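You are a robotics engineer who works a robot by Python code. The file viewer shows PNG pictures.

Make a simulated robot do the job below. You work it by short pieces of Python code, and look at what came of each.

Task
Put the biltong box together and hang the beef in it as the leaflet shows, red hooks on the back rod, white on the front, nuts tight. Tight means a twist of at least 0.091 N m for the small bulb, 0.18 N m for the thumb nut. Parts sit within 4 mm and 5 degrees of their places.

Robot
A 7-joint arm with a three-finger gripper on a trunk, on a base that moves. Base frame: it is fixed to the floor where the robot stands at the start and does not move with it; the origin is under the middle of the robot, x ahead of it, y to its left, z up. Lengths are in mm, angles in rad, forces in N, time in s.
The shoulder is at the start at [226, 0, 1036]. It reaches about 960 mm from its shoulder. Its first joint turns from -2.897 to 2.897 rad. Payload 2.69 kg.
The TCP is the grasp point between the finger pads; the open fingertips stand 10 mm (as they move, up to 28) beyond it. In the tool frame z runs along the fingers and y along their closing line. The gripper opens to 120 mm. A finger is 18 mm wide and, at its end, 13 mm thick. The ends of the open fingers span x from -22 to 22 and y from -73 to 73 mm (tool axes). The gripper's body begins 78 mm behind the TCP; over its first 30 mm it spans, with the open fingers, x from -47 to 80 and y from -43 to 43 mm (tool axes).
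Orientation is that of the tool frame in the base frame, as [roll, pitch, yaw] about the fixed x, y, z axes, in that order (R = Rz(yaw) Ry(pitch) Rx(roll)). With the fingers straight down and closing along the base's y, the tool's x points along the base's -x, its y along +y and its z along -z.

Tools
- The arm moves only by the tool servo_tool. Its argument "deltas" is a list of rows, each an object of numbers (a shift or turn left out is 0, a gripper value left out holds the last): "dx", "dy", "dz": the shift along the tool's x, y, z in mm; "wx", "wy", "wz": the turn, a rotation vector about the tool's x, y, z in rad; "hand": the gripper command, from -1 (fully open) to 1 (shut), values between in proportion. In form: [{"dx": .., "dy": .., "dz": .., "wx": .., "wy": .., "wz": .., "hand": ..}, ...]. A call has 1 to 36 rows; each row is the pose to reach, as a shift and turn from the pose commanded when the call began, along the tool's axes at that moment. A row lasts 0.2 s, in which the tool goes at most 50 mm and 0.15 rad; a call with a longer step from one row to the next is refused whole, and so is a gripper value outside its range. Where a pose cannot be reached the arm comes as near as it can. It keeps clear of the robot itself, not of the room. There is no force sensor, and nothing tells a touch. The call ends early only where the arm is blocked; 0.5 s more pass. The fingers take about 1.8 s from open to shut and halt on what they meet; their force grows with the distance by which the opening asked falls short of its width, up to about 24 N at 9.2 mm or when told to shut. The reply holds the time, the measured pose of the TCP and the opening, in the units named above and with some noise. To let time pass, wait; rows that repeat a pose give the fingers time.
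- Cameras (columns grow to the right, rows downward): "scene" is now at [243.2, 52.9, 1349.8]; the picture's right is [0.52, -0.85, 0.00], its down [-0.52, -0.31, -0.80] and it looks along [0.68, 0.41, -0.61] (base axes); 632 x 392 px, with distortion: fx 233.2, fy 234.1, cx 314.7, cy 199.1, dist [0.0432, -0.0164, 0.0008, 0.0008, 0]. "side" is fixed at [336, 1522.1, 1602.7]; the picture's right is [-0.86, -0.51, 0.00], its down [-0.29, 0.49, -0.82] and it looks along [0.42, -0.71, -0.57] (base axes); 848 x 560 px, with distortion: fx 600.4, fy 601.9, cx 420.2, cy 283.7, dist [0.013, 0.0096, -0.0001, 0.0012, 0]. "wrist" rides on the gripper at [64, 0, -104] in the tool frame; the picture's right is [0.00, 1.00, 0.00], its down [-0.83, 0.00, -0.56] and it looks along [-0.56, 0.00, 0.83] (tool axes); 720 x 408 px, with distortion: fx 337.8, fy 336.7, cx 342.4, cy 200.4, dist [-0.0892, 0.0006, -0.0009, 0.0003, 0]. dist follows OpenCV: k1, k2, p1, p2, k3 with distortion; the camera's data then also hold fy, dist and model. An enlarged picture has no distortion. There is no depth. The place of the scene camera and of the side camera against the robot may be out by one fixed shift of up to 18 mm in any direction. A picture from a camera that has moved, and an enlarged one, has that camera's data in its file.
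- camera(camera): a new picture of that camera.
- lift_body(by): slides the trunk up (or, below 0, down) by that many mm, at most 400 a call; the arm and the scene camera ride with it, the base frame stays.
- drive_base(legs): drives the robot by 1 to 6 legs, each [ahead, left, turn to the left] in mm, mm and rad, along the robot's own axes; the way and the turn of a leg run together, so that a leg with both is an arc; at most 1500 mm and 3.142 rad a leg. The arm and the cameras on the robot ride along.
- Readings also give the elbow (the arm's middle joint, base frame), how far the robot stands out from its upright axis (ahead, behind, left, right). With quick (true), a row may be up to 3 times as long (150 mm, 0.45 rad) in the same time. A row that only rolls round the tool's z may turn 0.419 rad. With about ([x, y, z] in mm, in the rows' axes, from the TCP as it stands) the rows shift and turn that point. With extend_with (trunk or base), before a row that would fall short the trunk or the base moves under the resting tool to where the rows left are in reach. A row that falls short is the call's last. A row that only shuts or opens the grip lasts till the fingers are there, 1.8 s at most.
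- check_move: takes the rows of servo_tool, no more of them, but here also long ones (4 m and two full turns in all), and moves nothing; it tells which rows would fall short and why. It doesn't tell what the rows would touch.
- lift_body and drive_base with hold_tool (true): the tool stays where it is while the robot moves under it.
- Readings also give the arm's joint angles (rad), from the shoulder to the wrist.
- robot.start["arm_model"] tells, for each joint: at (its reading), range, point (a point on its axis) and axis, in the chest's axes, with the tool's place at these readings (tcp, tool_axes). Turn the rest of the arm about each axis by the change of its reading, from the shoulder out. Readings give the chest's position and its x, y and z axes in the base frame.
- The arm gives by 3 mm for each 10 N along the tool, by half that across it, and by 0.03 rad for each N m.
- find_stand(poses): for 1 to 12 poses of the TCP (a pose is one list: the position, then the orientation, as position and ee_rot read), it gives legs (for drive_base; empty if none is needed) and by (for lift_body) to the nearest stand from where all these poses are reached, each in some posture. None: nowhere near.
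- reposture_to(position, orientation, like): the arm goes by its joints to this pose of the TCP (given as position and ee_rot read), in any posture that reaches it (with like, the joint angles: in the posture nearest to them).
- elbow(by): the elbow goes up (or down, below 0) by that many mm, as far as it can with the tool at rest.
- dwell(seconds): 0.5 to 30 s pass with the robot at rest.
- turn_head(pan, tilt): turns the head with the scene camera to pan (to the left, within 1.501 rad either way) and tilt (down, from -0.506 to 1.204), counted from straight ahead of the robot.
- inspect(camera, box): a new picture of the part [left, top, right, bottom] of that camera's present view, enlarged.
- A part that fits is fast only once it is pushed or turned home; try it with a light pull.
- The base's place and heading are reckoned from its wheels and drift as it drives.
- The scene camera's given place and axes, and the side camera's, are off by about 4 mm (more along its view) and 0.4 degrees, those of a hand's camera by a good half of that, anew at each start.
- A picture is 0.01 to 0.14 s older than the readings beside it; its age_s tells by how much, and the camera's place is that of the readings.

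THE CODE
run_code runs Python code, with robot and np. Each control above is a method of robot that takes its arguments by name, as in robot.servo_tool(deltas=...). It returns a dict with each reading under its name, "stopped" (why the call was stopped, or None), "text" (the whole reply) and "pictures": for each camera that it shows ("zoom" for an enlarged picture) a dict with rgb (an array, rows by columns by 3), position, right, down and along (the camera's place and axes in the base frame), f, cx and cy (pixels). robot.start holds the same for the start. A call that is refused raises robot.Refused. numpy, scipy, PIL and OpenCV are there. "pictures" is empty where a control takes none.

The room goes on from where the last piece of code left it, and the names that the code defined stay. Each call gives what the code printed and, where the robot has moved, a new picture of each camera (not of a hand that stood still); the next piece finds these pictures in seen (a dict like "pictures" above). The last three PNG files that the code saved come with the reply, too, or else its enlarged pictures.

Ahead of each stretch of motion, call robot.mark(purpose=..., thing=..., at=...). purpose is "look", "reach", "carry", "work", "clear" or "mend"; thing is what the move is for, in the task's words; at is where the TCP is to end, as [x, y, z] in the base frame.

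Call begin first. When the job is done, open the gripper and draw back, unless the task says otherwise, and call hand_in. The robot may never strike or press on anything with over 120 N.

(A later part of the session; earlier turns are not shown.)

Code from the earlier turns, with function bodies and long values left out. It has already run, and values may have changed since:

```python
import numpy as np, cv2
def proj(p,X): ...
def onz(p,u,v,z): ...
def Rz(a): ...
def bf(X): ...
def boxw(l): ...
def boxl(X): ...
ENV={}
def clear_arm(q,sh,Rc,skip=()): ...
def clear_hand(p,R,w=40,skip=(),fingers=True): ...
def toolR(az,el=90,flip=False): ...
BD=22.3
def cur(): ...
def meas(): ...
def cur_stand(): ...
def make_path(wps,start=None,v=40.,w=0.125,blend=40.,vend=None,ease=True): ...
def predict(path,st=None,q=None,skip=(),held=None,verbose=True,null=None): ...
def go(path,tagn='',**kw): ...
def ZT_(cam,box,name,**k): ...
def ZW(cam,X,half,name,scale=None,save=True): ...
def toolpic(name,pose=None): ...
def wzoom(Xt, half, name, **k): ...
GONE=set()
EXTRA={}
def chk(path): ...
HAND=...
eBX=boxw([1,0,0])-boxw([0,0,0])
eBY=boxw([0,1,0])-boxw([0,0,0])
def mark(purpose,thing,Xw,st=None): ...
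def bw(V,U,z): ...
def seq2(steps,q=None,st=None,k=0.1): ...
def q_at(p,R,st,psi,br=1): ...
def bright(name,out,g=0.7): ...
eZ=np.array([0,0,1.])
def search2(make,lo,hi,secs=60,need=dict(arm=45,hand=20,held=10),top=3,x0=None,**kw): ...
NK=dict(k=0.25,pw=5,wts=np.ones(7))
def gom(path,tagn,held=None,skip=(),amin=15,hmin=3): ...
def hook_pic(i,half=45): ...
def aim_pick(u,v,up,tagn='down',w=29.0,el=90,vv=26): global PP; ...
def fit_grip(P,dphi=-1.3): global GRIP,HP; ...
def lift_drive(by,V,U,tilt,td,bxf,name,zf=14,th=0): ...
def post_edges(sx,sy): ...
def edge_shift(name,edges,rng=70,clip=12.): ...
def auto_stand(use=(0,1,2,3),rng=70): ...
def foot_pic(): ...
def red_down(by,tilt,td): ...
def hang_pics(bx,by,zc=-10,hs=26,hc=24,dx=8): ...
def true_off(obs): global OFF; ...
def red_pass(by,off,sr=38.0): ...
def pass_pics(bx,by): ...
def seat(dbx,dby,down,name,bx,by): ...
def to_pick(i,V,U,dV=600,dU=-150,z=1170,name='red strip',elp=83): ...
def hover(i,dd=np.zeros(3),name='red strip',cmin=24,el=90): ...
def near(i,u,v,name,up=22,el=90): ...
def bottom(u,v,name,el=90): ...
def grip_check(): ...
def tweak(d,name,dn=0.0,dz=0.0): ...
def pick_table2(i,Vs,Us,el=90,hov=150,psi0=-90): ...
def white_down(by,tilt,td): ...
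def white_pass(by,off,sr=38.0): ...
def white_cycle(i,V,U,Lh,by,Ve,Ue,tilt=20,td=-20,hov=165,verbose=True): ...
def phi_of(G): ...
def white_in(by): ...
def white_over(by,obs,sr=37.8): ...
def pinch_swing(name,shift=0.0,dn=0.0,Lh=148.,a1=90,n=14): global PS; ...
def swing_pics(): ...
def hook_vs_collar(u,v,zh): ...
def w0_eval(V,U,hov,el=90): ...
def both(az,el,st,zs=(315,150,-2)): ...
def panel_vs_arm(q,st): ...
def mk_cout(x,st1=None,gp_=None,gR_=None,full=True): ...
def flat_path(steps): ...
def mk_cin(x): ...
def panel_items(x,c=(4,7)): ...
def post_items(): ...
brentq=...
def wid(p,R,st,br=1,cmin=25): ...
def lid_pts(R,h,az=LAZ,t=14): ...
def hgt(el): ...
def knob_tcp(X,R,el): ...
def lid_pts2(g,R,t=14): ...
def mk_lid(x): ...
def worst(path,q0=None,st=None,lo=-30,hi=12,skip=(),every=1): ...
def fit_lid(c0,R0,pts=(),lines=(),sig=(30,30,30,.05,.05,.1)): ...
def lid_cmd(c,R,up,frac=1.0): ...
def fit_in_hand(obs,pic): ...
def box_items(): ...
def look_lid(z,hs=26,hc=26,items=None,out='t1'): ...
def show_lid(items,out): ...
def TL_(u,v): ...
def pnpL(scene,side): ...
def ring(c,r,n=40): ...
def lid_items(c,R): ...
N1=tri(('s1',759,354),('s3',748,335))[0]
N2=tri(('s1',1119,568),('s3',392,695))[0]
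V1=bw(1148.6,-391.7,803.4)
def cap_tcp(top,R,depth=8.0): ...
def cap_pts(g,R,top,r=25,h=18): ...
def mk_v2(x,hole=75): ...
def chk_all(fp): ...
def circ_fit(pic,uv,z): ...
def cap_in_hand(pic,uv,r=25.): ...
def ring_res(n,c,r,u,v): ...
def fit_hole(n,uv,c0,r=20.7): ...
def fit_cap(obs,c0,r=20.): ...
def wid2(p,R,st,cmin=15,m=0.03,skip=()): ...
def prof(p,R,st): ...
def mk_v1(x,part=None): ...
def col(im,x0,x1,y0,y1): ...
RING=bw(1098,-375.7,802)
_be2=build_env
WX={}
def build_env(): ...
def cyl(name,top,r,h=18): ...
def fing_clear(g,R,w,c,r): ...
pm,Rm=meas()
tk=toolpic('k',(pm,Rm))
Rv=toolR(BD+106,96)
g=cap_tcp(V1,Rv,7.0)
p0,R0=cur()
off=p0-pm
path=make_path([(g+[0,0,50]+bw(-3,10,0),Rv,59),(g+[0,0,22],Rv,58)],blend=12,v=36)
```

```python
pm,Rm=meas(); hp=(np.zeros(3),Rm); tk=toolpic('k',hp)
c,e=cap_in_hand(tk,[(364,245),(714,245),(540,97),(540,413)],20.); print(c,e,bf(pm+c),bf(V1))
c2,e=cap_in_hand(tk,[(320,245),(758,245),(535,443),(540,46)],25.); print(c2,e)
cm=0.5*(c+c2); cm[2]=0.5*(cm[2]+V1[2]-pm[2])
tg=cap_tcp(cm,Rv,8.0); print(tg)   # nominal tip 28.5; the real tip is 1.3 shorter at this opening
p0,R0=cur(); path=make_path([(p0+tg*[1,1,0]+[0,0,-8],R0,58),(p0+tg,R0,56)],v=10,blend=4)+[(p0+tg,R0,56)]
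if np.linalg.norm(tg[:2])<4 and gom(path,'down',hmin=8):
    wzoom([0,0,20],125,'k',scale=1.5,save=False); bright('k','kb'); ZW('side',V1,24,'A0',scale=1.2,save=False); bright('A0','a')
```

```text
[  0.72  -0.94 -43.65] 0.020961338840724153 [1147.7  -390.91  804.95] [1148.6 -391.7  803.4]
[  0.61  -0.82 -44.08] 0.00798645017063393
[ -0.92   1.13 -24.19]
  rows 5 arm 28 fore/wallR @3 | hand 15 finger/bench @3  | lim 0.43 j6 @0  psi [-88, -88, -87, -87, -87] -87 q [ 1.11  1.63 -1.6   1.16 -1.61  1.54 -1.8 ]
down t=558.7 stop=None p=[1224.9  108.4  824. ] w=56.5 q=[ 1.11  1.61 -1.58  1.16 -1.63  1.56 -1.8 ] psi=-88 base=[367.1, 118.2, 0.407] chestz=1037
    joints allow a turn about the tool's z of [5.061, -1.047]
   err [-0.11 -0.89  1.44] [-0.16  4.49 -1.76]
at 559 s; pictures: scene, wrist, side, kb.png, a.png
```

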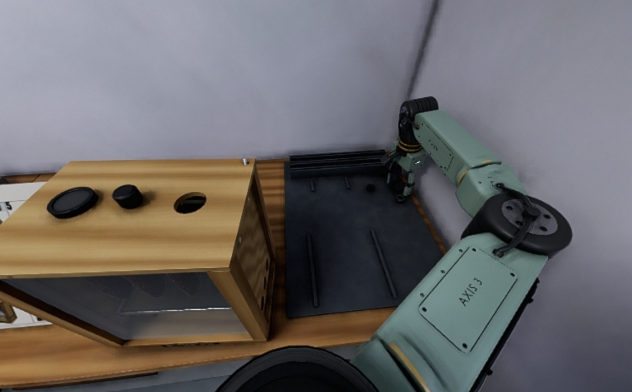

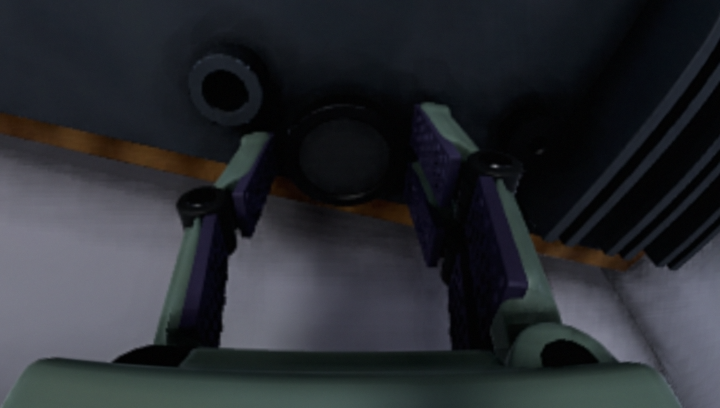

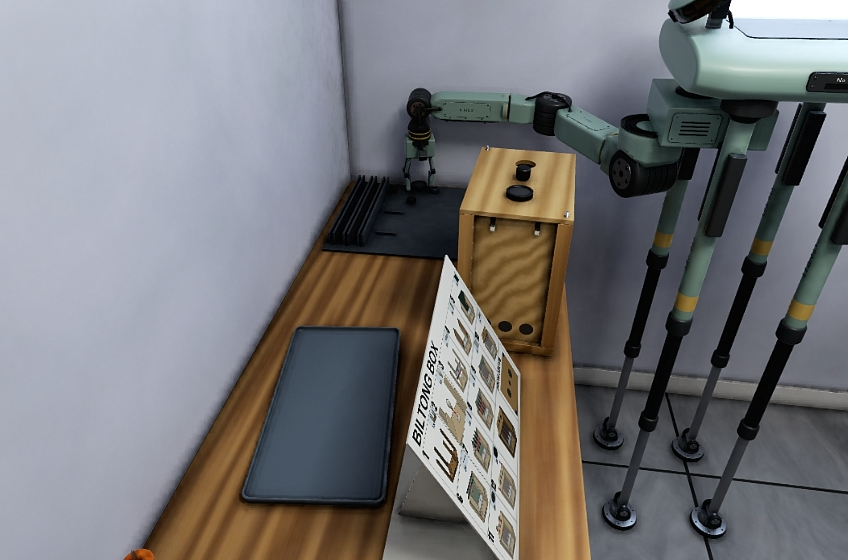

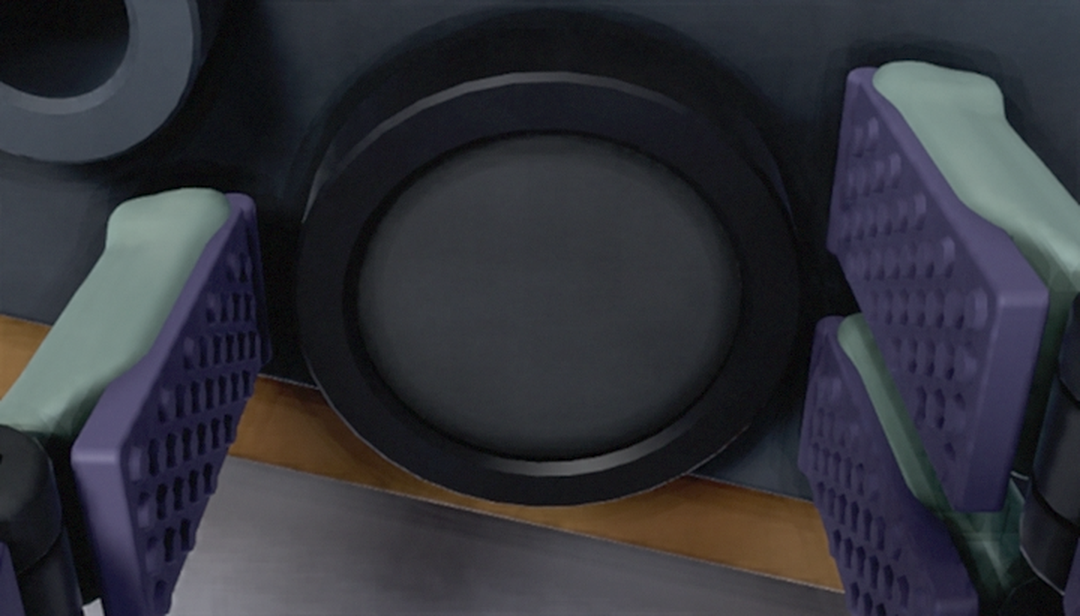

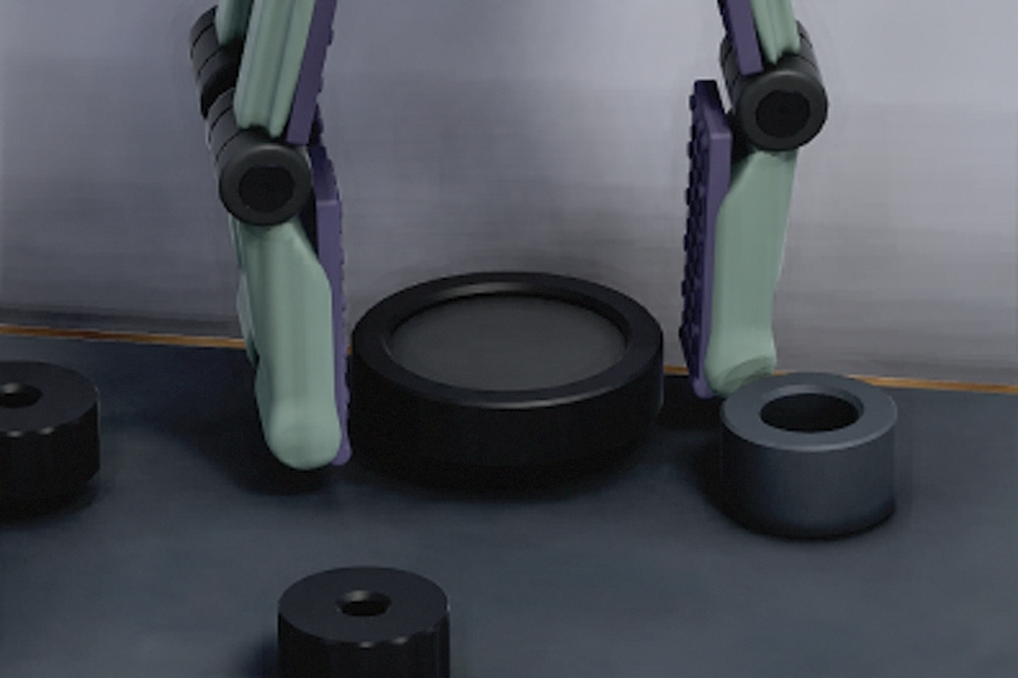

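```python
pm,Rm=meas(); hp=(np.zeros(3),Rm); tk=toolpic('k',hp)
c,e=cap_in_hand(tk,[(343,290),(755,290),(550,128),(550,476)],20.); ct=Rm.T@c; print(ct,e)
p0,R0=cur(); print(go([(p0,R0,0),(p0,R0,0)],'grip'))
wzoom([0,0,20],125,'k',scale=1.5,save=False); bright('k','kb')
nt=Rm.T@eZ
CG=np.array([ct+Rm.T@x for x in ring([0,0,0],25,13)+ring([0,0,-18],20,13)])
def mk_c2(x):
    Vc,Uc,zc,ec,ac,a2=x; Rl=toolR(BD+a2,96); top=boxw([0,-75,20])-Rl@ct
    return [('h',CG,('bench',)),('m',[(p0+[0,0,28]+bw(0,4,0),R0,0),(p0+[0,0,90]+bw(-20,55,0),toolR(BD+96,94),0),(bw(Vc,Uc,zc),toolR(BD+ac,ec),0),(top+[0,0,16],Rl,0)],dict(blend=18,v=44)),('h',None,('lid',)),('m',[(top,Rl,0)],dict(v=8))]
xc=search2(mk_c2,[860,-70,1135,80,-10,-25],[1000,-10,1160,97,60,10],secs=25,need=dict(arm=24,hand=12,held=8),x0=[900,-30,1148,90,10,-15])
s2=mk_c2(xc); seq2(s2); fp=flat_path(s2); chk_all(fp); worst(fp,every=2,lo=-15)
```

```text
[-0.59  0.66 19.95] 0.028541036960636035
grip t=559.7 stop=None p=[1224.9  108.4  824.2] w=49.1 q=[ 1.11  1.61 -1.58  1.16 -1.63  1.56 -1.8 ] psi=-88 base=[367.1, 118.2, 0.407] chestz=1037
    joints allow a turn about the tool's z of [5.061, -1.047]
   err [-0.11 -0.89  1.64] [ 2.48  1.27 -1.33]
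True
155 22.0 [ 921.  -14. 1145.   94.   17.   -1.] {'rows': 22.0, 'arm': 30.32, 'hand': 17.27, 'held': 8.91, 'short': 0.01, 'body': 0.0, 'lim': 0.0}
155 22.0 [ 939.  -14. 1149.   96.   21.   -1.] {'rows': 22.0, 'arm': 30.26, 'hand': 14.57, 'held': 8.85, 'short': 0.01, 'body': 0.0, 'lim': 0.0}
155 22.0 [ 921.  -14. 1143.   94.   17.    3.] {'rows': 22.0, 'arm': 30.32, 'hand': 16.47, 'held': 8.91, 'short': 0.01, 'body': 0.0, 'lim': 0.0}
  rows 18 arm 30 fore/wallR @0 | hand 17 finger/studBR @14 | held 9 lid @17 | lim 0.00 j2 @11  psi [-88, -87, -84, -77, -74, -75] -75 q [ 0.86  2.16 -0.92  1.94 -0.65  1.85  1.45]
   body keep-out on 1 rows
  rows 4 arm 102 upper/postFR @3 | hand 19 finger/redhooks @3  | lim 0.02 j2 @0  psi [-76, -77, -77, -78] -78 q [ 0.83  2.11 -0.93  1.98 -0.69  1.85  1.5 ]
every row is in reach
-87:30 fore/wallR@-94 | -87:40 fore/wallR@-96 | -84:37 elbow/wallR@-94 | -81:39 elbow/wallR@-93 | -77:47 elbow/wallR@-93 | -74:63 elbow/wallR@-90 | -74:86 elbow/wallR@-86 | -75:108 upper/postFR@-85 | -74:99 upper/postFR@-90 | -77:95 upper/postFR@-89 | -80:92 upper/postFR@-92
at 560 s; pictures: scene, wrist, side, kb.png
```

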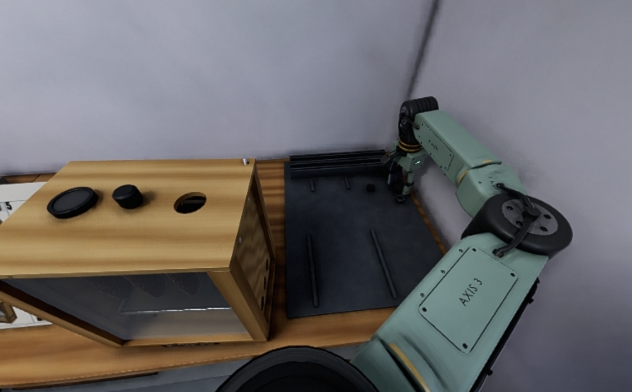

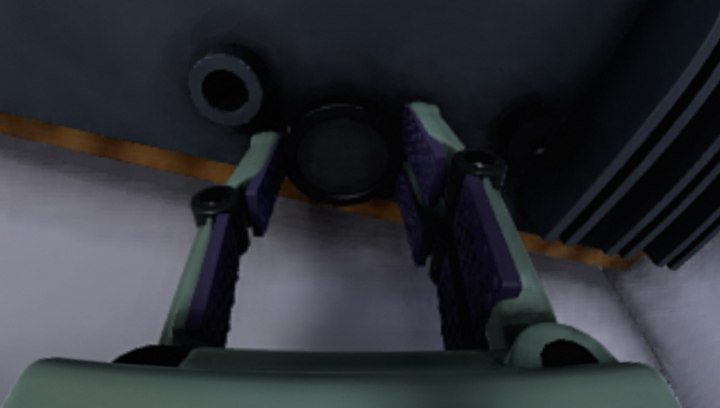

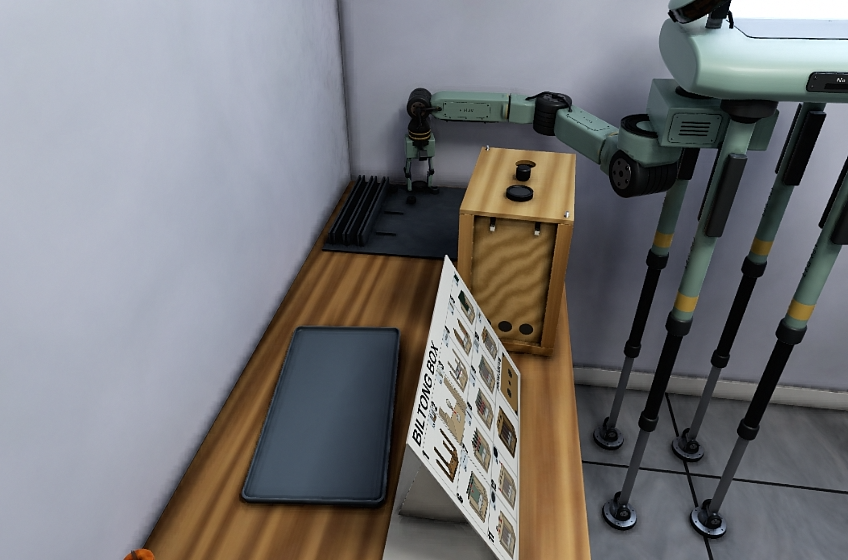

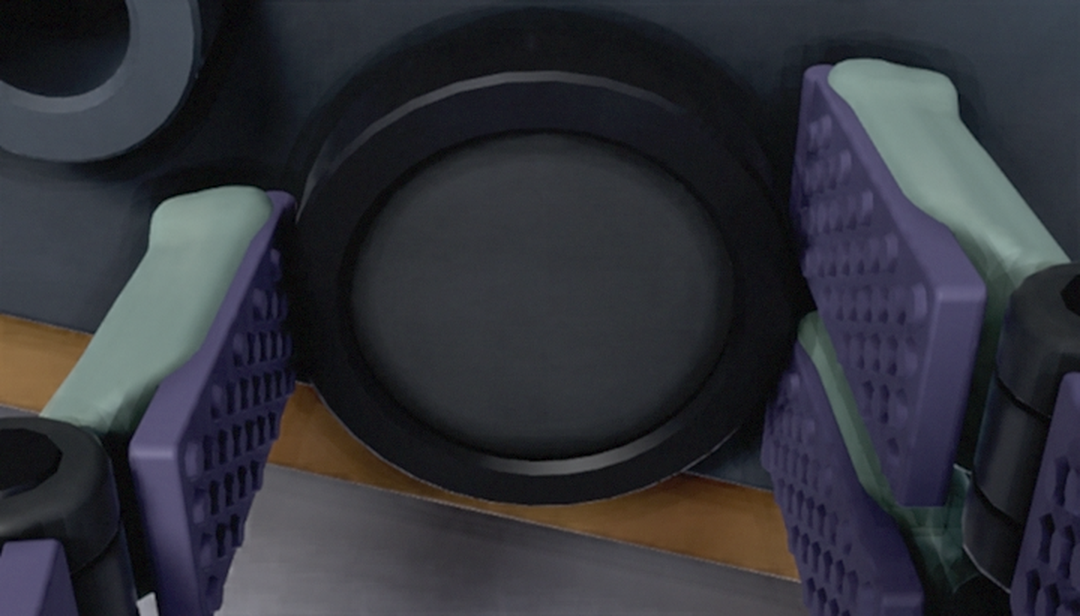

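```python
ct=np.array([-0.6,0.1,20.0]); s2=mk_c2([915,-16,1146,94,15,-3]); path=make_path(s2[1][1],**s2[1][2]); Rl=s2[1][1][-1][1]
mark('carry','vent cap',s2[3][1][0][0])
predict(path,held=CG,skip=('bench',),null=NK)
if predict.res['held']>7: print(gom(path,'carry',held=CG,skip=('bench',),amin=20,hmin=10))
HR=boxw([0,-75.8,9])
ZW('scene',HR+[0,0,12],42,'B0',scale=1.6,save=False); ZW('side',HR+[0,0,12],24,'A0',scale=1.2,save=False); bright('A0','a'); bright('B0','b')
```

```text
rows 19 arm 30 fore/wallR @0 | hand 17 finger/lid @18 | held 9 lid @18 | lim 0.00 j2 @12  psi [-88, -86, -82, -77, -73, -75, -75] -75 q [ 0.86  2.16 -0.92  1.95 -0.65  1.85  1.48]
  rows 19 arm 30 fore/wallR @0 | hand 17 finger/lid @18 | held 9 lid @18 | lim 0.00 j2 @12  psi [-88, -86, -82, -77, -73, -75, -75] -75 q [ 0.86  2.16 -0.92  1.95 -0.65  1.85  1.48]
carry t=564.0 stop=None p=[ 760.6  434.8 1142.3] w=49.1 q=[ 0.8   2.1  -0.89  1.94 -0.68  1.9   1.55] psi=-80 base=[367.1, 118.2, 0.407] chestz=1036
    joints allow a turn about the tool's z of [1.396, -4.712]
   err [-2.29 -0.47  1.85] [3.25 1.51 1.64]
True
at 564 s; pictures: scene, wrist, side, a.png, b.png
```

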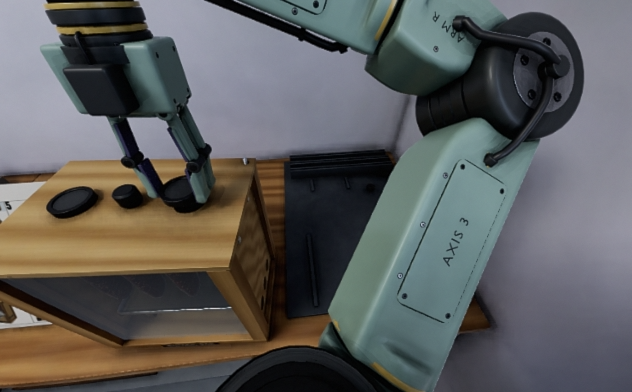

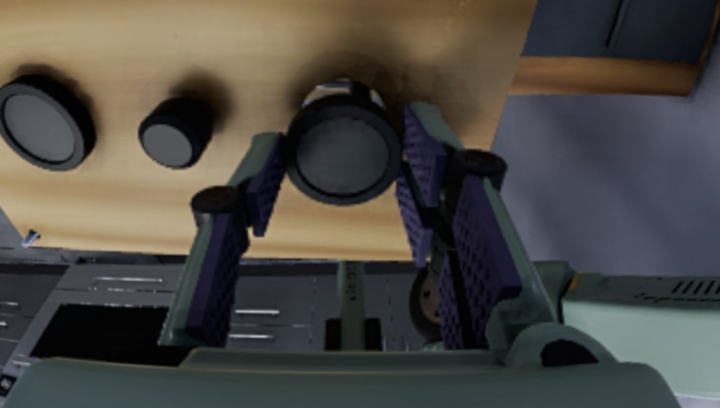

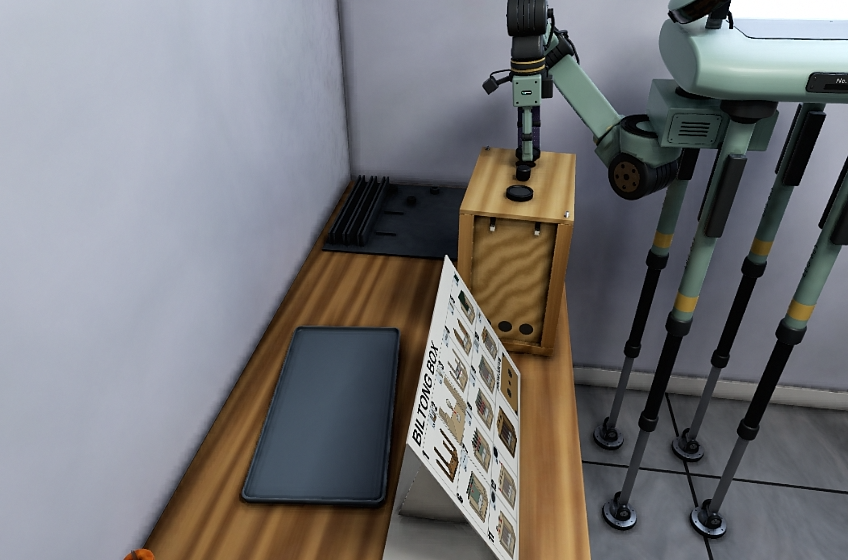

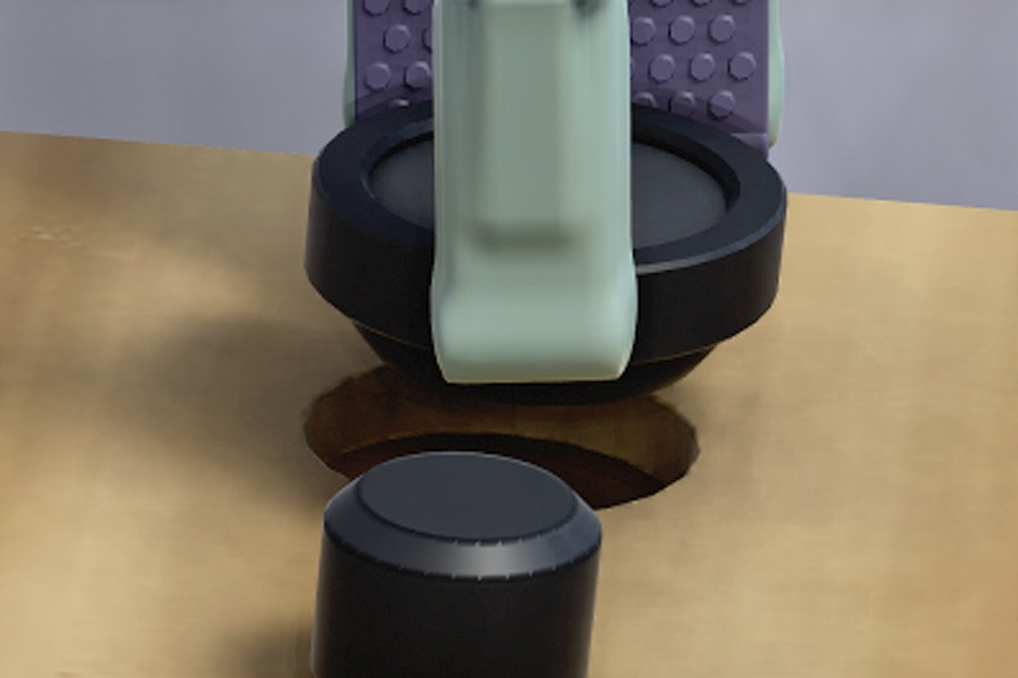

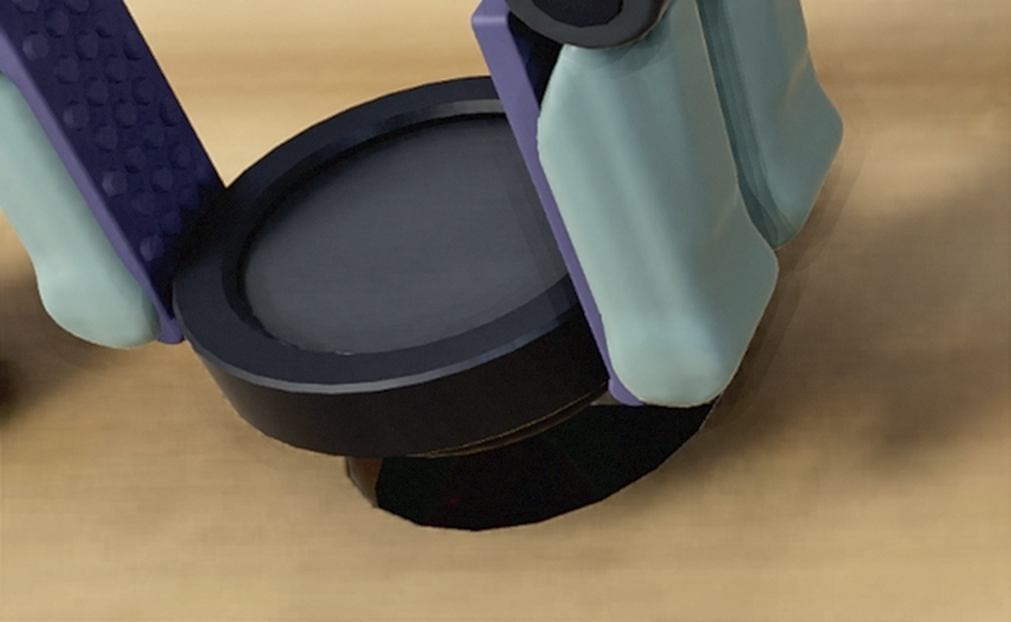

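```python
sA=fit_hole('A0',[(303,425),(698,450),(660,491),(330,468),(345,379),(660,400),(620,505)],HR,21.2); sB=fit_hole('B0',[(345,465),(475,531),(600,501),(690,440),(378,508)],HR,21.2)
x=fit_cap([('A0',sA,[(359,176),(742,197),(400,131),(690,140)]),('B0',sB,[(222,270),(340,353),(450,103),(520,313),(300,162)])],HR+[0,0,27],20)
x2=fit_cap([('A0',sA,[(305,260),(779,290),(340,312),(730,338)]),('B0',sB,[(350,456),(480,442),(570,406),(250,428)])],HR+[0,0,16],25)
```

```text
hole A0 [ 0.32 -1.08] 1.9
  hole B0 [-1.2  -0.42] 0.3
  cap [-2.57  0.24  2.2 ] sd [0.09 0.12 0.09] 3.7
  cap [-2.61  0.41  3.02] sd [0.08 0.17 0.1 ] 2.4
at 564 s; pictures: none, as the robot has not moved
```

```python
p0,R0=cur(); d=2.4*eBX-0.3*eBY
path=[(p0+d*f-z*eZ,R0,0) for f,z in ((0.8,4),(1,8),(1,11),(1,14),(1,17),(1,19.5),(1,21.5))]
print(chk(path) and go(path,'seat'))
ZW('scene',HR+[0,0,8],42,'B0',scale=1.6,save=False); ZW('side',HR+[0,0,8],24,'A0',scale=1.2,save=False); bright('A0','a'); bright('B0','b')
```

```text
seat t=565.7 stop=None p=[ 764.5  436.  1125.4] w=49.1 q=[ 0.81  2.08 -0.92  1.98 -0.7   1.87  1.55] psi=-80 base=[367.1, 118.2, 0.408] chestz=1036
    joints allow a turn about the tool's z of [1.396, -4.712]
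   err [-0.75  0.22  6.45] [ 3.48 -4.81  0.86]
True
at 566 s; pictures: scene, wrist, side, a.png, b.png
```

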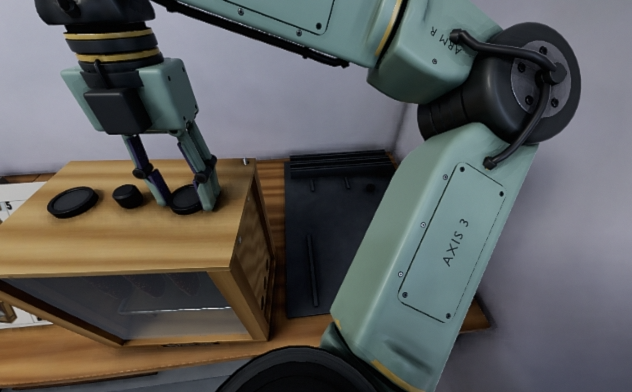

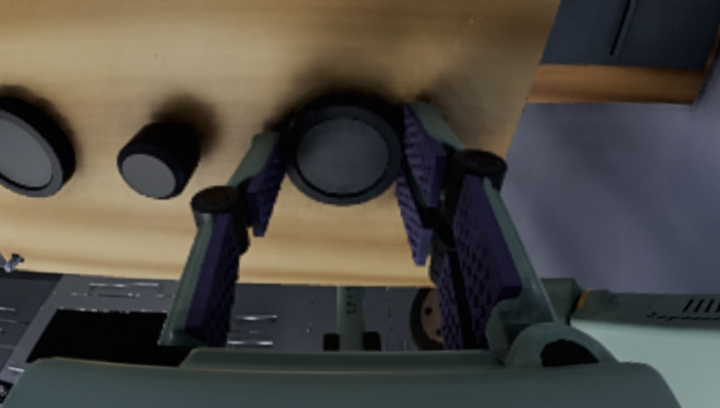

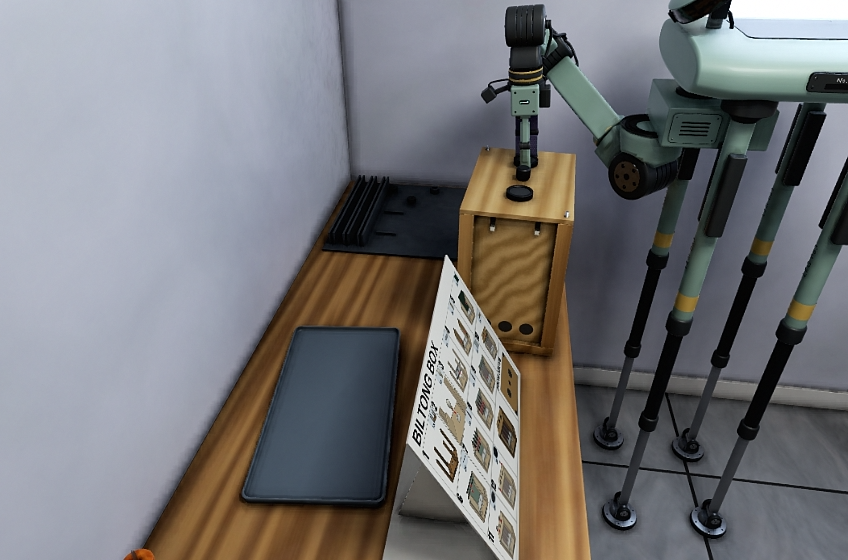

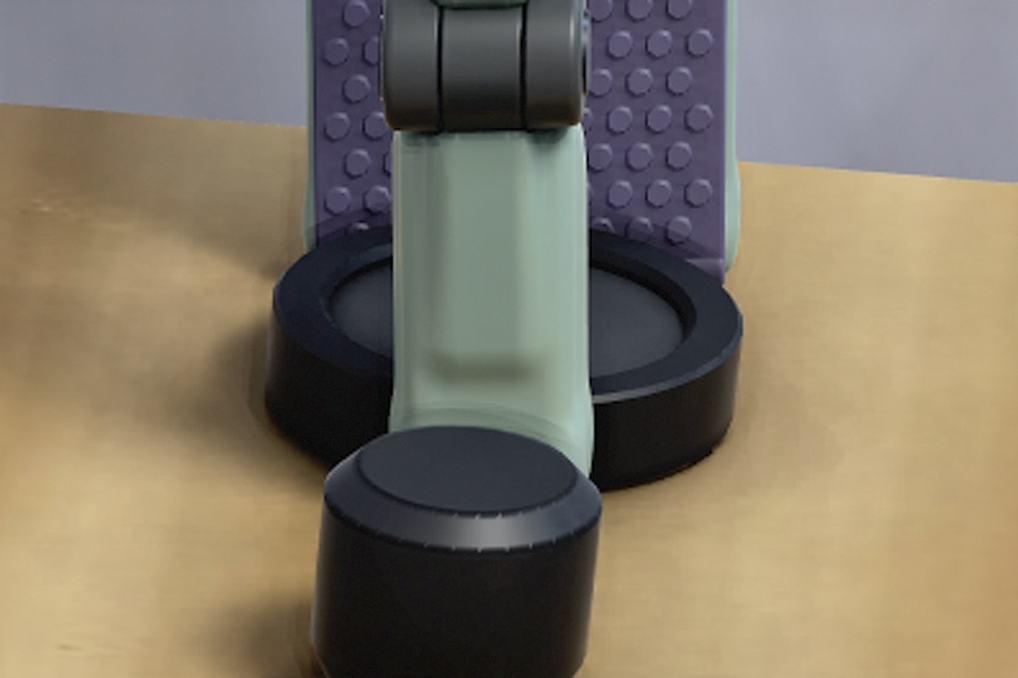

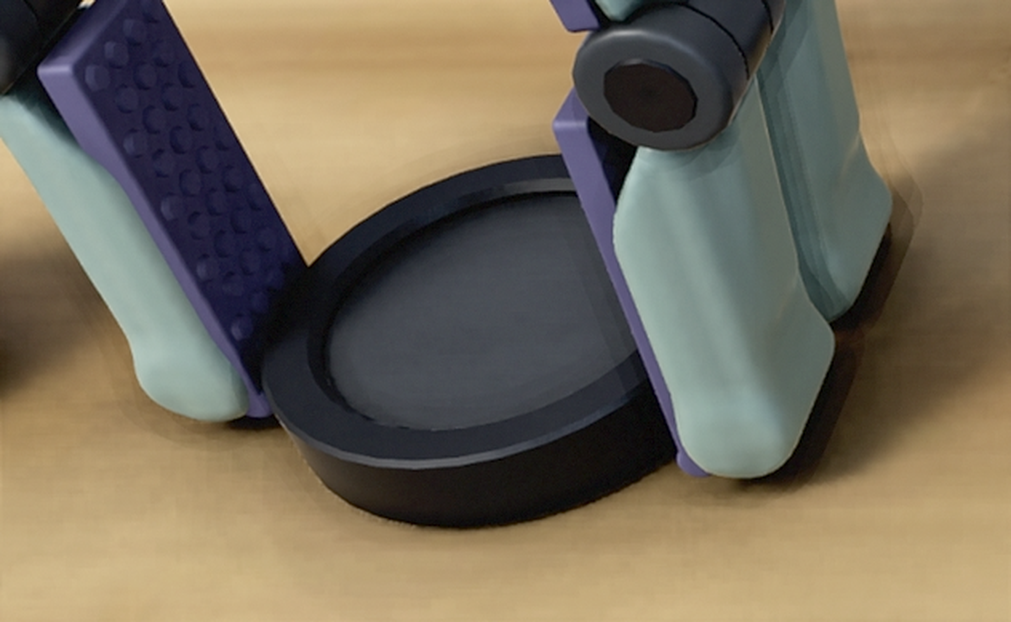

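```python
x=fit_cap([('A0',sA,[(318,304),(699,324),(360,259),(650,270)]),('B0',sB,[(307,352),(430,430),(530,181),(600,391),(385,238)])],HR+[0,0,11],20)
EXTRA['capR']=(-25,25,-100,-50,9,20); build_env()
RN1=toolR(BD-17.5,90); TIP=28.0
gN1=N1+[0,0,TIP-10.0]-RN1[:,0]*1.8
def nut_pts(ct): return np.array(ring(ct,13,9)+ring(np.array(ct)+[0,0,18],10,9))
def vpath(wps,start=None,v=44,blend=20,wr=0.14):
    "path of an upright hand; wps: (position, azimuth in degrees (unwrapped, bench), opening); the azimuth follows the way"
    return make_path([(p,toolR(BD+a,90),w) for p,a,w in wps],start=start,v=v,blend=blend)
SB=boxw([87.14,-137.09,0]); SF=boxw([-87.14,137.09,0])
for nm,X in (('BR',SB),('FL',SF)):
    q=q_at(X+[0,0,50],toolR(BD+90,90),cur_stand(),-81); print(nm,q)
p0,R0=cur()
def mk_n1(x):
    Va,Ua,za,Vb,Ub,zb=x; p1=p0+[0,0,4.5]
    return [('h',None,('capR','lid')),('m',[(p1+[0,0,20],R0,58)],dict(v=15)),('h',None,()),('m',[(bw(Va,Ua,za),toolR(BD-8,93),50),(bw(Vb,Ub,zb),RN1,34),(gN1+[0,0,40],RN1,31)],dict(blend=20)),('h',None,('rack',)),('m',[(gN1,RN1,31)],dict(v=10))]
xn=search2(mk_n1,[900,-80,1135,1100,-360,880],[1000,0,1150,1222,-220,1000],secs=15,need=dict(arm=35,hand=14,held=8),x0=[930,-40,1142,1195,-320,920])
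sn=mk_n1(xn); seq2(sn); fp=flat_path(sn); chk_all(fp); worst(fp,every=2,lo=-25)
```

```text
cap [ 0.14 -0.67 -0.27] sd [0.09 0.13 0.09] 7.1
BR [ 0.97  2.1  -0.97  1.87 -0.85  1.89 -0.38]
FL [-0.02  2.1  -1.08  1.73 -0.93  1.9   0.43]
101 29.9 [ 900.  -13. 1150. 1202. -260.  880.] {'rows': 28.0, 'arm': 42.39, 'hand': 12.12, 'held': 1000000000.0, 'short': 0.01, 'body': 0.0, 'lim': 0.0}
101 29.9 [ 900.  -13. 1150. 1202. -260.  893.] {'rows': 28.0, 'arm': 42.39, 'hand': 12.11, 'held': 1000000000.0, 'short': 0.01, 'body': 0.0, 'lim': 0.0}
101 29.9 [ 900.  -13. 1150. 1202. -260.  893.] {'rows': 28.0, 'arm': 42.39, 'hand': 12.11, 'held': 1000000000.0, 'short': 0.01, 'body': 0.0, 'lim': 0.0}
  rows 3 arm 101 upper/postFR @2 | hand 19 finger/lidknob @2  | lim 0.07 j2 @2  psi [-80, -81, -81] -81 q [ 0.79  2.1  -0.9   1.93 -0.69  1.91  1.56]
  rows 19 arm 42 wrist/wallR @18 | hand 12 finger/capR @0  | lim 0.00 j6 @3  psi [-84, -90, -92, -91, -90, -89, -89] -89 q [ 0.75  1.66 -1.57  0.56 -1.53  1.65  0.12]
  rows 6 arm 42 wrist/wallR @5 | hand 13 finger/bench @5  | lim 0.37 j6 @0  psi [-89, -89, -89, -89, -88, -88] -88 q [ 0.77  1.61 -1.59  0.6  -1.54  1.59  0.13]
every row is in reach
-81:94 upper/postFR@-91 | -82:95 upper/postFR@-89 | -89:106 upper/postFR@-89 | -90:85 elbow/wallR@-85 | -89:68 elbow/wallR@-90 | -87:59 elbow/wallR@-98 | -86:57 elbow/wallR@-99 | -85:62 elbow/wallR@-99 | -85:78 elbow/wallR@-98 | -85:89 fore/wallR@-92 | -85:60 wrist/wallR@-74 | -85:42 wrist/wallR@-86 | -85:42 wrist/wallR@-99 | -85:42 wrist/wallR@-84
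at 566 s; pictures: scene, wrist, side
```

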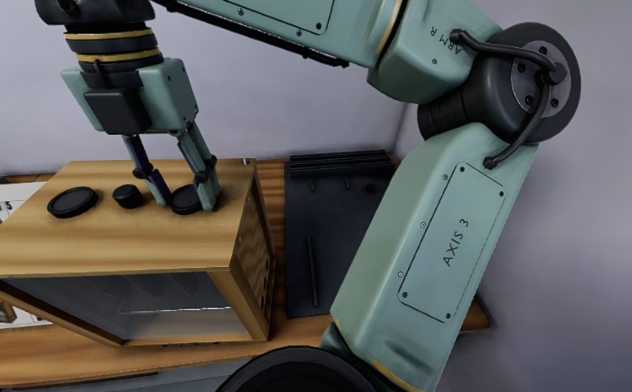

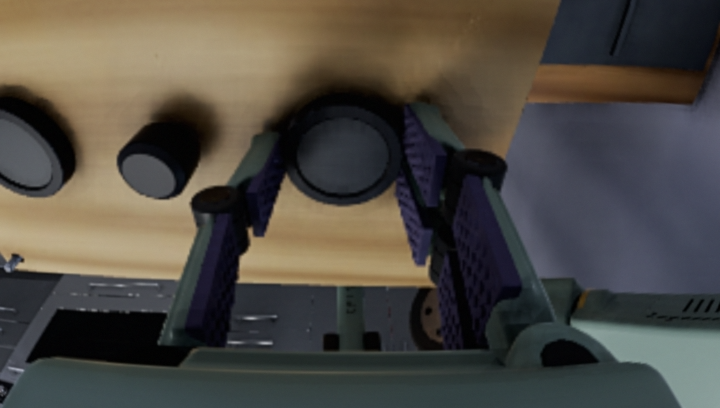

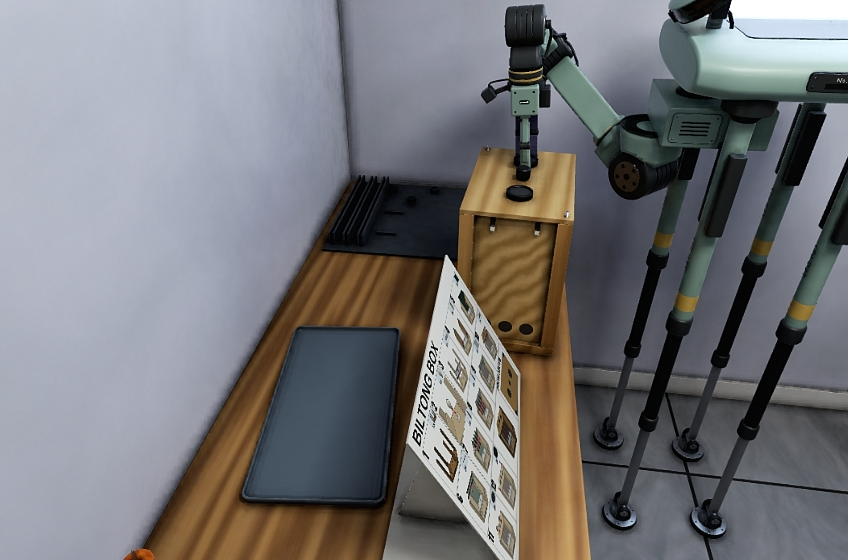

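```python
p0,R0=cur(); p1=p0+[0,0,4.3]
pth=make_path([(p1+[0,0,22],R0,58),(bw(905,-15,1148),toolR(BD-8,93),52),(bw(1195,-290,915),RN1,34),(gN1+[0,0,40],RN1,31)],start=(p1,R0),blend=9)
full=[(p1,R0,0),(p1,R0,58)]+[(a,b,c if i>2 else 58) for i,(a,b,c) in enumerate(pth)]
print([round(clear_hand(a,b,c,())[0]) for a,b,c in full],[round(c) for a,b,c in full],[boxl(a).round() for a,b,c in full[1:5]])
predict(full,skip=('capR','lid'),null=NK)
if predict.res['arm']>35 and chk(full):
    mark('clear','vent cap',full[3][0]); ok=go(full[:4],'off')
    mark('reach','thumb nut',gN1); ok=ok and gom(full[4:],'tonut')
    wzoom([0,0,50],130,'k',scale=1.5,save=False); bright('k','kb'); ZW('side',N1+[0,0,15],26,'A0',scale=1.2,save=False); bright('A0','a')
```

```text
[-11, 2, 14, 15, 23, 23, 18, 39, 71, 102, 134, 162, 193, 180, 154, 122, 92, 64, 42, 25, 14] [0, 58, 58, 58, 58, 52, 50, 49, 47, 46, 44, 43, 41, 40, 38, 36, 35, 34, 32, 32, 31] [array([  5., -75.,  39.]), array([  7., -79.,  59.]), array([  24., -111.,   62.]), array([  43., -146.,   62.])]
  rows 21 arm 42 wrist/wallR @20 | hand 14 finger/rack @20  | lim 0.00 j6 @4  psi [-81, -87, -90, -89, -86, -85, -85] -85 q [ 0.75  1.68 -1.63  0.56 -1.47  1.63  0.12]
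off t=567.3 stop=None p=[ 793.6  407.1 1147.8] w=58.3 q=[ 0.88  2.06 -0.87  1.93 -0.72  1.96  1.5 ] psi=-85 base=[367.0, 118.2, 0.408] chestz=1038
    joints allow a turn about the tool's z of [1.571, -4.538]
   err [-1.63 -1.6   1.63] [-1.28 -2.67  0.58]
  rows 17 arm 42 wrist/wallR @16 | hand 14 finger/rack @16  | lim 0.00 j6 @1  psi [-89, -90, -89, -88, -86, -86, -85, -85, -85] -85 q [ 0.75  1.67 -1.63  0.55 -1.47  1.63  0.11]
tonut t=571.2 stop=None p=[1281.7  163.   861.9] w=31.5 q=[ 0.75  1.66 -1.56  0.56 -1.54  1.65  0.12] psi=-89 base=[367.1, 118.2, 0.408] chestz=1038
    joints allow a turn about the tool's z of [2.793, -3.142]
   err [-0.19 -0.42  0.93] [2.47 1.26 2.09]
at 571 s; pictures: scene, wrist, side, kb.png, a.png
```

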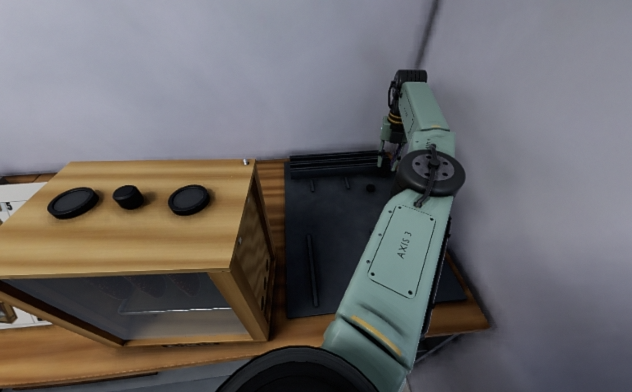

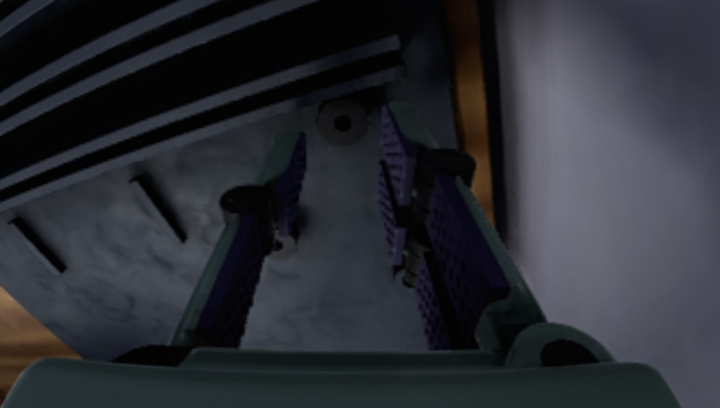

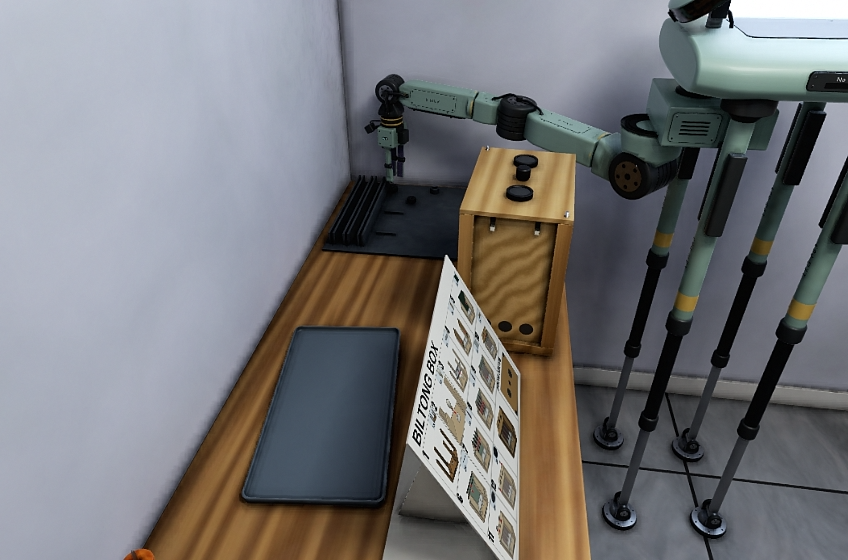

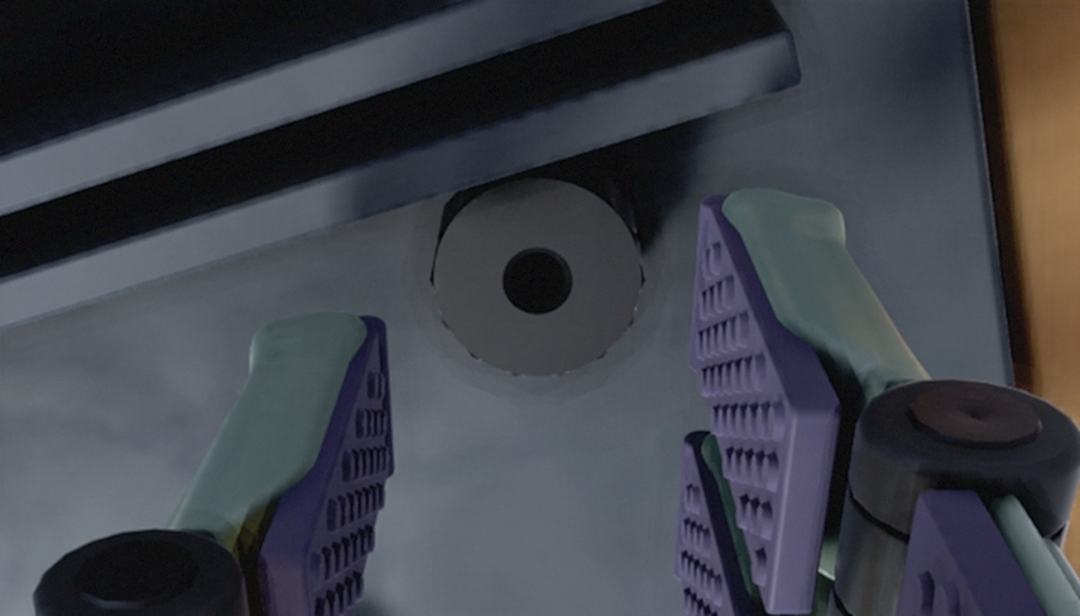

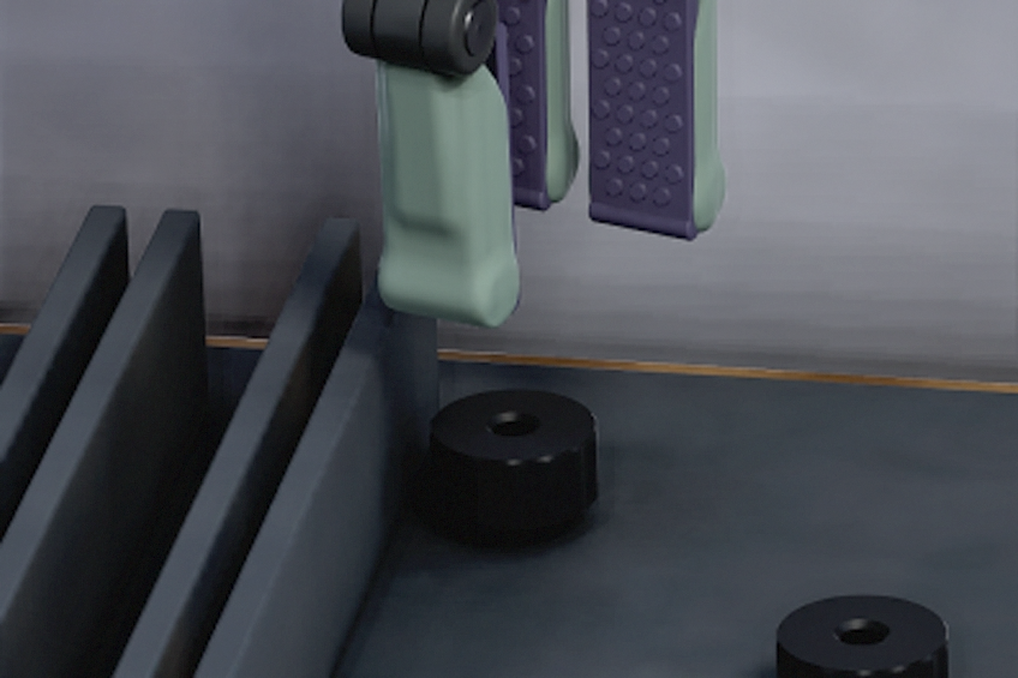

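```python
pm,Rm=meas(); hp=(np.zeros(3),Rm); tk=toolpic('k',hp); tt=toolpic('k')
zN=N1[2]-pm[2]; print(zN)
for dz in (-1.5,0,1.5):
    z=zN+dz; c,r,e=circ_fit(tk,[(430,278),(645,278),(538,376),(535,178)],z); h=onz(tk,537,281,z)
    A,B=onz(tk,100,299,z+17.7),onz(tk,800,83,z+17.7); d=(B-A)/np.linalg.norm(B-A); n=np.cross(eZ,d)
    print(round(z,1),'nut tool',Rm.T@h,'dia',round(2*r,2),'gap',round((A-h)@n,2),'ang',np.degrees(np.arctan2(*(Rm.T@d)[[0,1]])).round(1),'TCP to wall',round(A@n,2))
for nm,(u,v),x in [('tw+22',(701,199),22),('tw+4',(690,365),4),('tw-4',(685,435),-4),('tw-22',(676,577),-22),('s+9',(386,319),9),('s-9',(395,472),-9)]:
    z=brentq(lambda z: onz(tt,u,v,z)[0]-x,-20,70); print(nm,onz(tt,u,v,z))
for u,v in [(252,335),(262,320),(250,355),(840,208),(846,235)]: print([onz(tt,u,v,z).round(1) for z in (20,24)])
```

```text
-58.93366008133307
-60.4 nut tool [46.92  4.31 60.38] dia 7.07 gap 1.26 ang 157.7 TCP to wall -43.68
-58.9 nut tool [46.34  4.26 58.88] dia 7.31 gap 1.13 ang 157.7 TCP to wall -43.25
-57.4 nut tool [45.76  4.21 57.38] dia 7.55 gap 1.0 ang 157.7 TCP to wall -42.83
tw+22 [22.   15.61 26.43]
tw+4 [ 4.   15.89 27.75]
tw-4 [-4.   15.85 27.34]
tw-22 [-22.    15.95  26.83]
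s+9 [  9.   -15.72  27.61]
s-9 [ -9.   -15.77  27.79]
[array([ 10.4, -28. ,  20. ]), array([  8.7, -28.9,  24. ])]
[array([ 12. , -26.9,  20. ]), array([ 10.3, -27.7,  24. ])]
[array([  8.3, -28.4,  20. ]), array([  6.5, -29.3,  24. ])]
[array([23.3, 27.7, 20. ]), array([22. , 28.6, 24. ])]
[array([20.7, 28.6, 20. ]), array([19.4, 29.5, 24. ])]
at 571 s; pictures: none, as the robot has not moved
```

```python
tk=toolpic('k',hp)
for dz in (-1.5,0,1.5):
    z=zN+dz; c,r,e=circ_fit(tk,[(430,278),(645,278),(538,376),(535,178)],z); h=onz(tk,537,281,z)
    A,B=onz(tk,100,299,z+17.7),onz(tk,800,83,z+17.7); d=(B-A)/np.linalg.norm(B-A); n=np.cross(eZ,d)
    print(round(z,1),'nut tool',Rm.T@h,'dia',round(2*r,2),'gap',round((A-h)@n,2),'ang',np.degrees(np.arctan2(*(Rm.T@d)[[0,1]])).round(1),'TCP to wall',round(A@n,2))
```

```text
-60.4 nut tool [ 0.54 -0.25 60.43] dia 26.62 gap 19.02 ang 17.4 TCP to wall 19.6
-58.9 nut tool [ 1.12 -0.25 58.93] dia 26.37 gap 18.89 ang 17.4 TCP to wall 20.02
-57.4 nut tool [ 1.7  -0.24 57.43] dia 26.13 gap 18.77 ang 17.4 TCP to wall 20.45
at 571 s; pictures: none, as the robot has not moved
```

```python
p0,R0=cur(); d=Rm@np.array([0.2,-0.2,0])+[0,0,-40.3]
path=make_path([(p0+d,R0,31)],v=11)+[(p0+d,R0,31)]
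print(gom(path,'down',skip=('rack',)))
wzoom([0,0,20],100,'k',scale=1.5,save=False); bright('k','kb'); ZW('side',N1+[0,0,0],20,'A0',scale=1.2,save=False); bright('A0','a')
```

```text
rows 7 arm 42 wrist/wallR @0 | hand 13 finger/bench @5  | lim 0.37 j6 @0  psi [-89, -89, -89, -89, -89, -89, -89] -89 q [ 0.76  1.6  -1.59  0.59 -1.54  1.59  0.13]
down t=572.6 stop=None p=[1282.1  162.6  821.9] w=31.5 q=[ 0.77  1.6  -1.57  0.6  -1.55  1.59  0.13] psi=-89 base=[367.1, 118.2, 0.407] chestz=1038
    joints allow a turn about the tool's z of [2.793, -3.142]
   err [ 0.03 -1.04  1.23] [ 1.79 -1.82  2.09]
True
at 573 s; pictures: scene, wrist, side, kb.png, a.png
```

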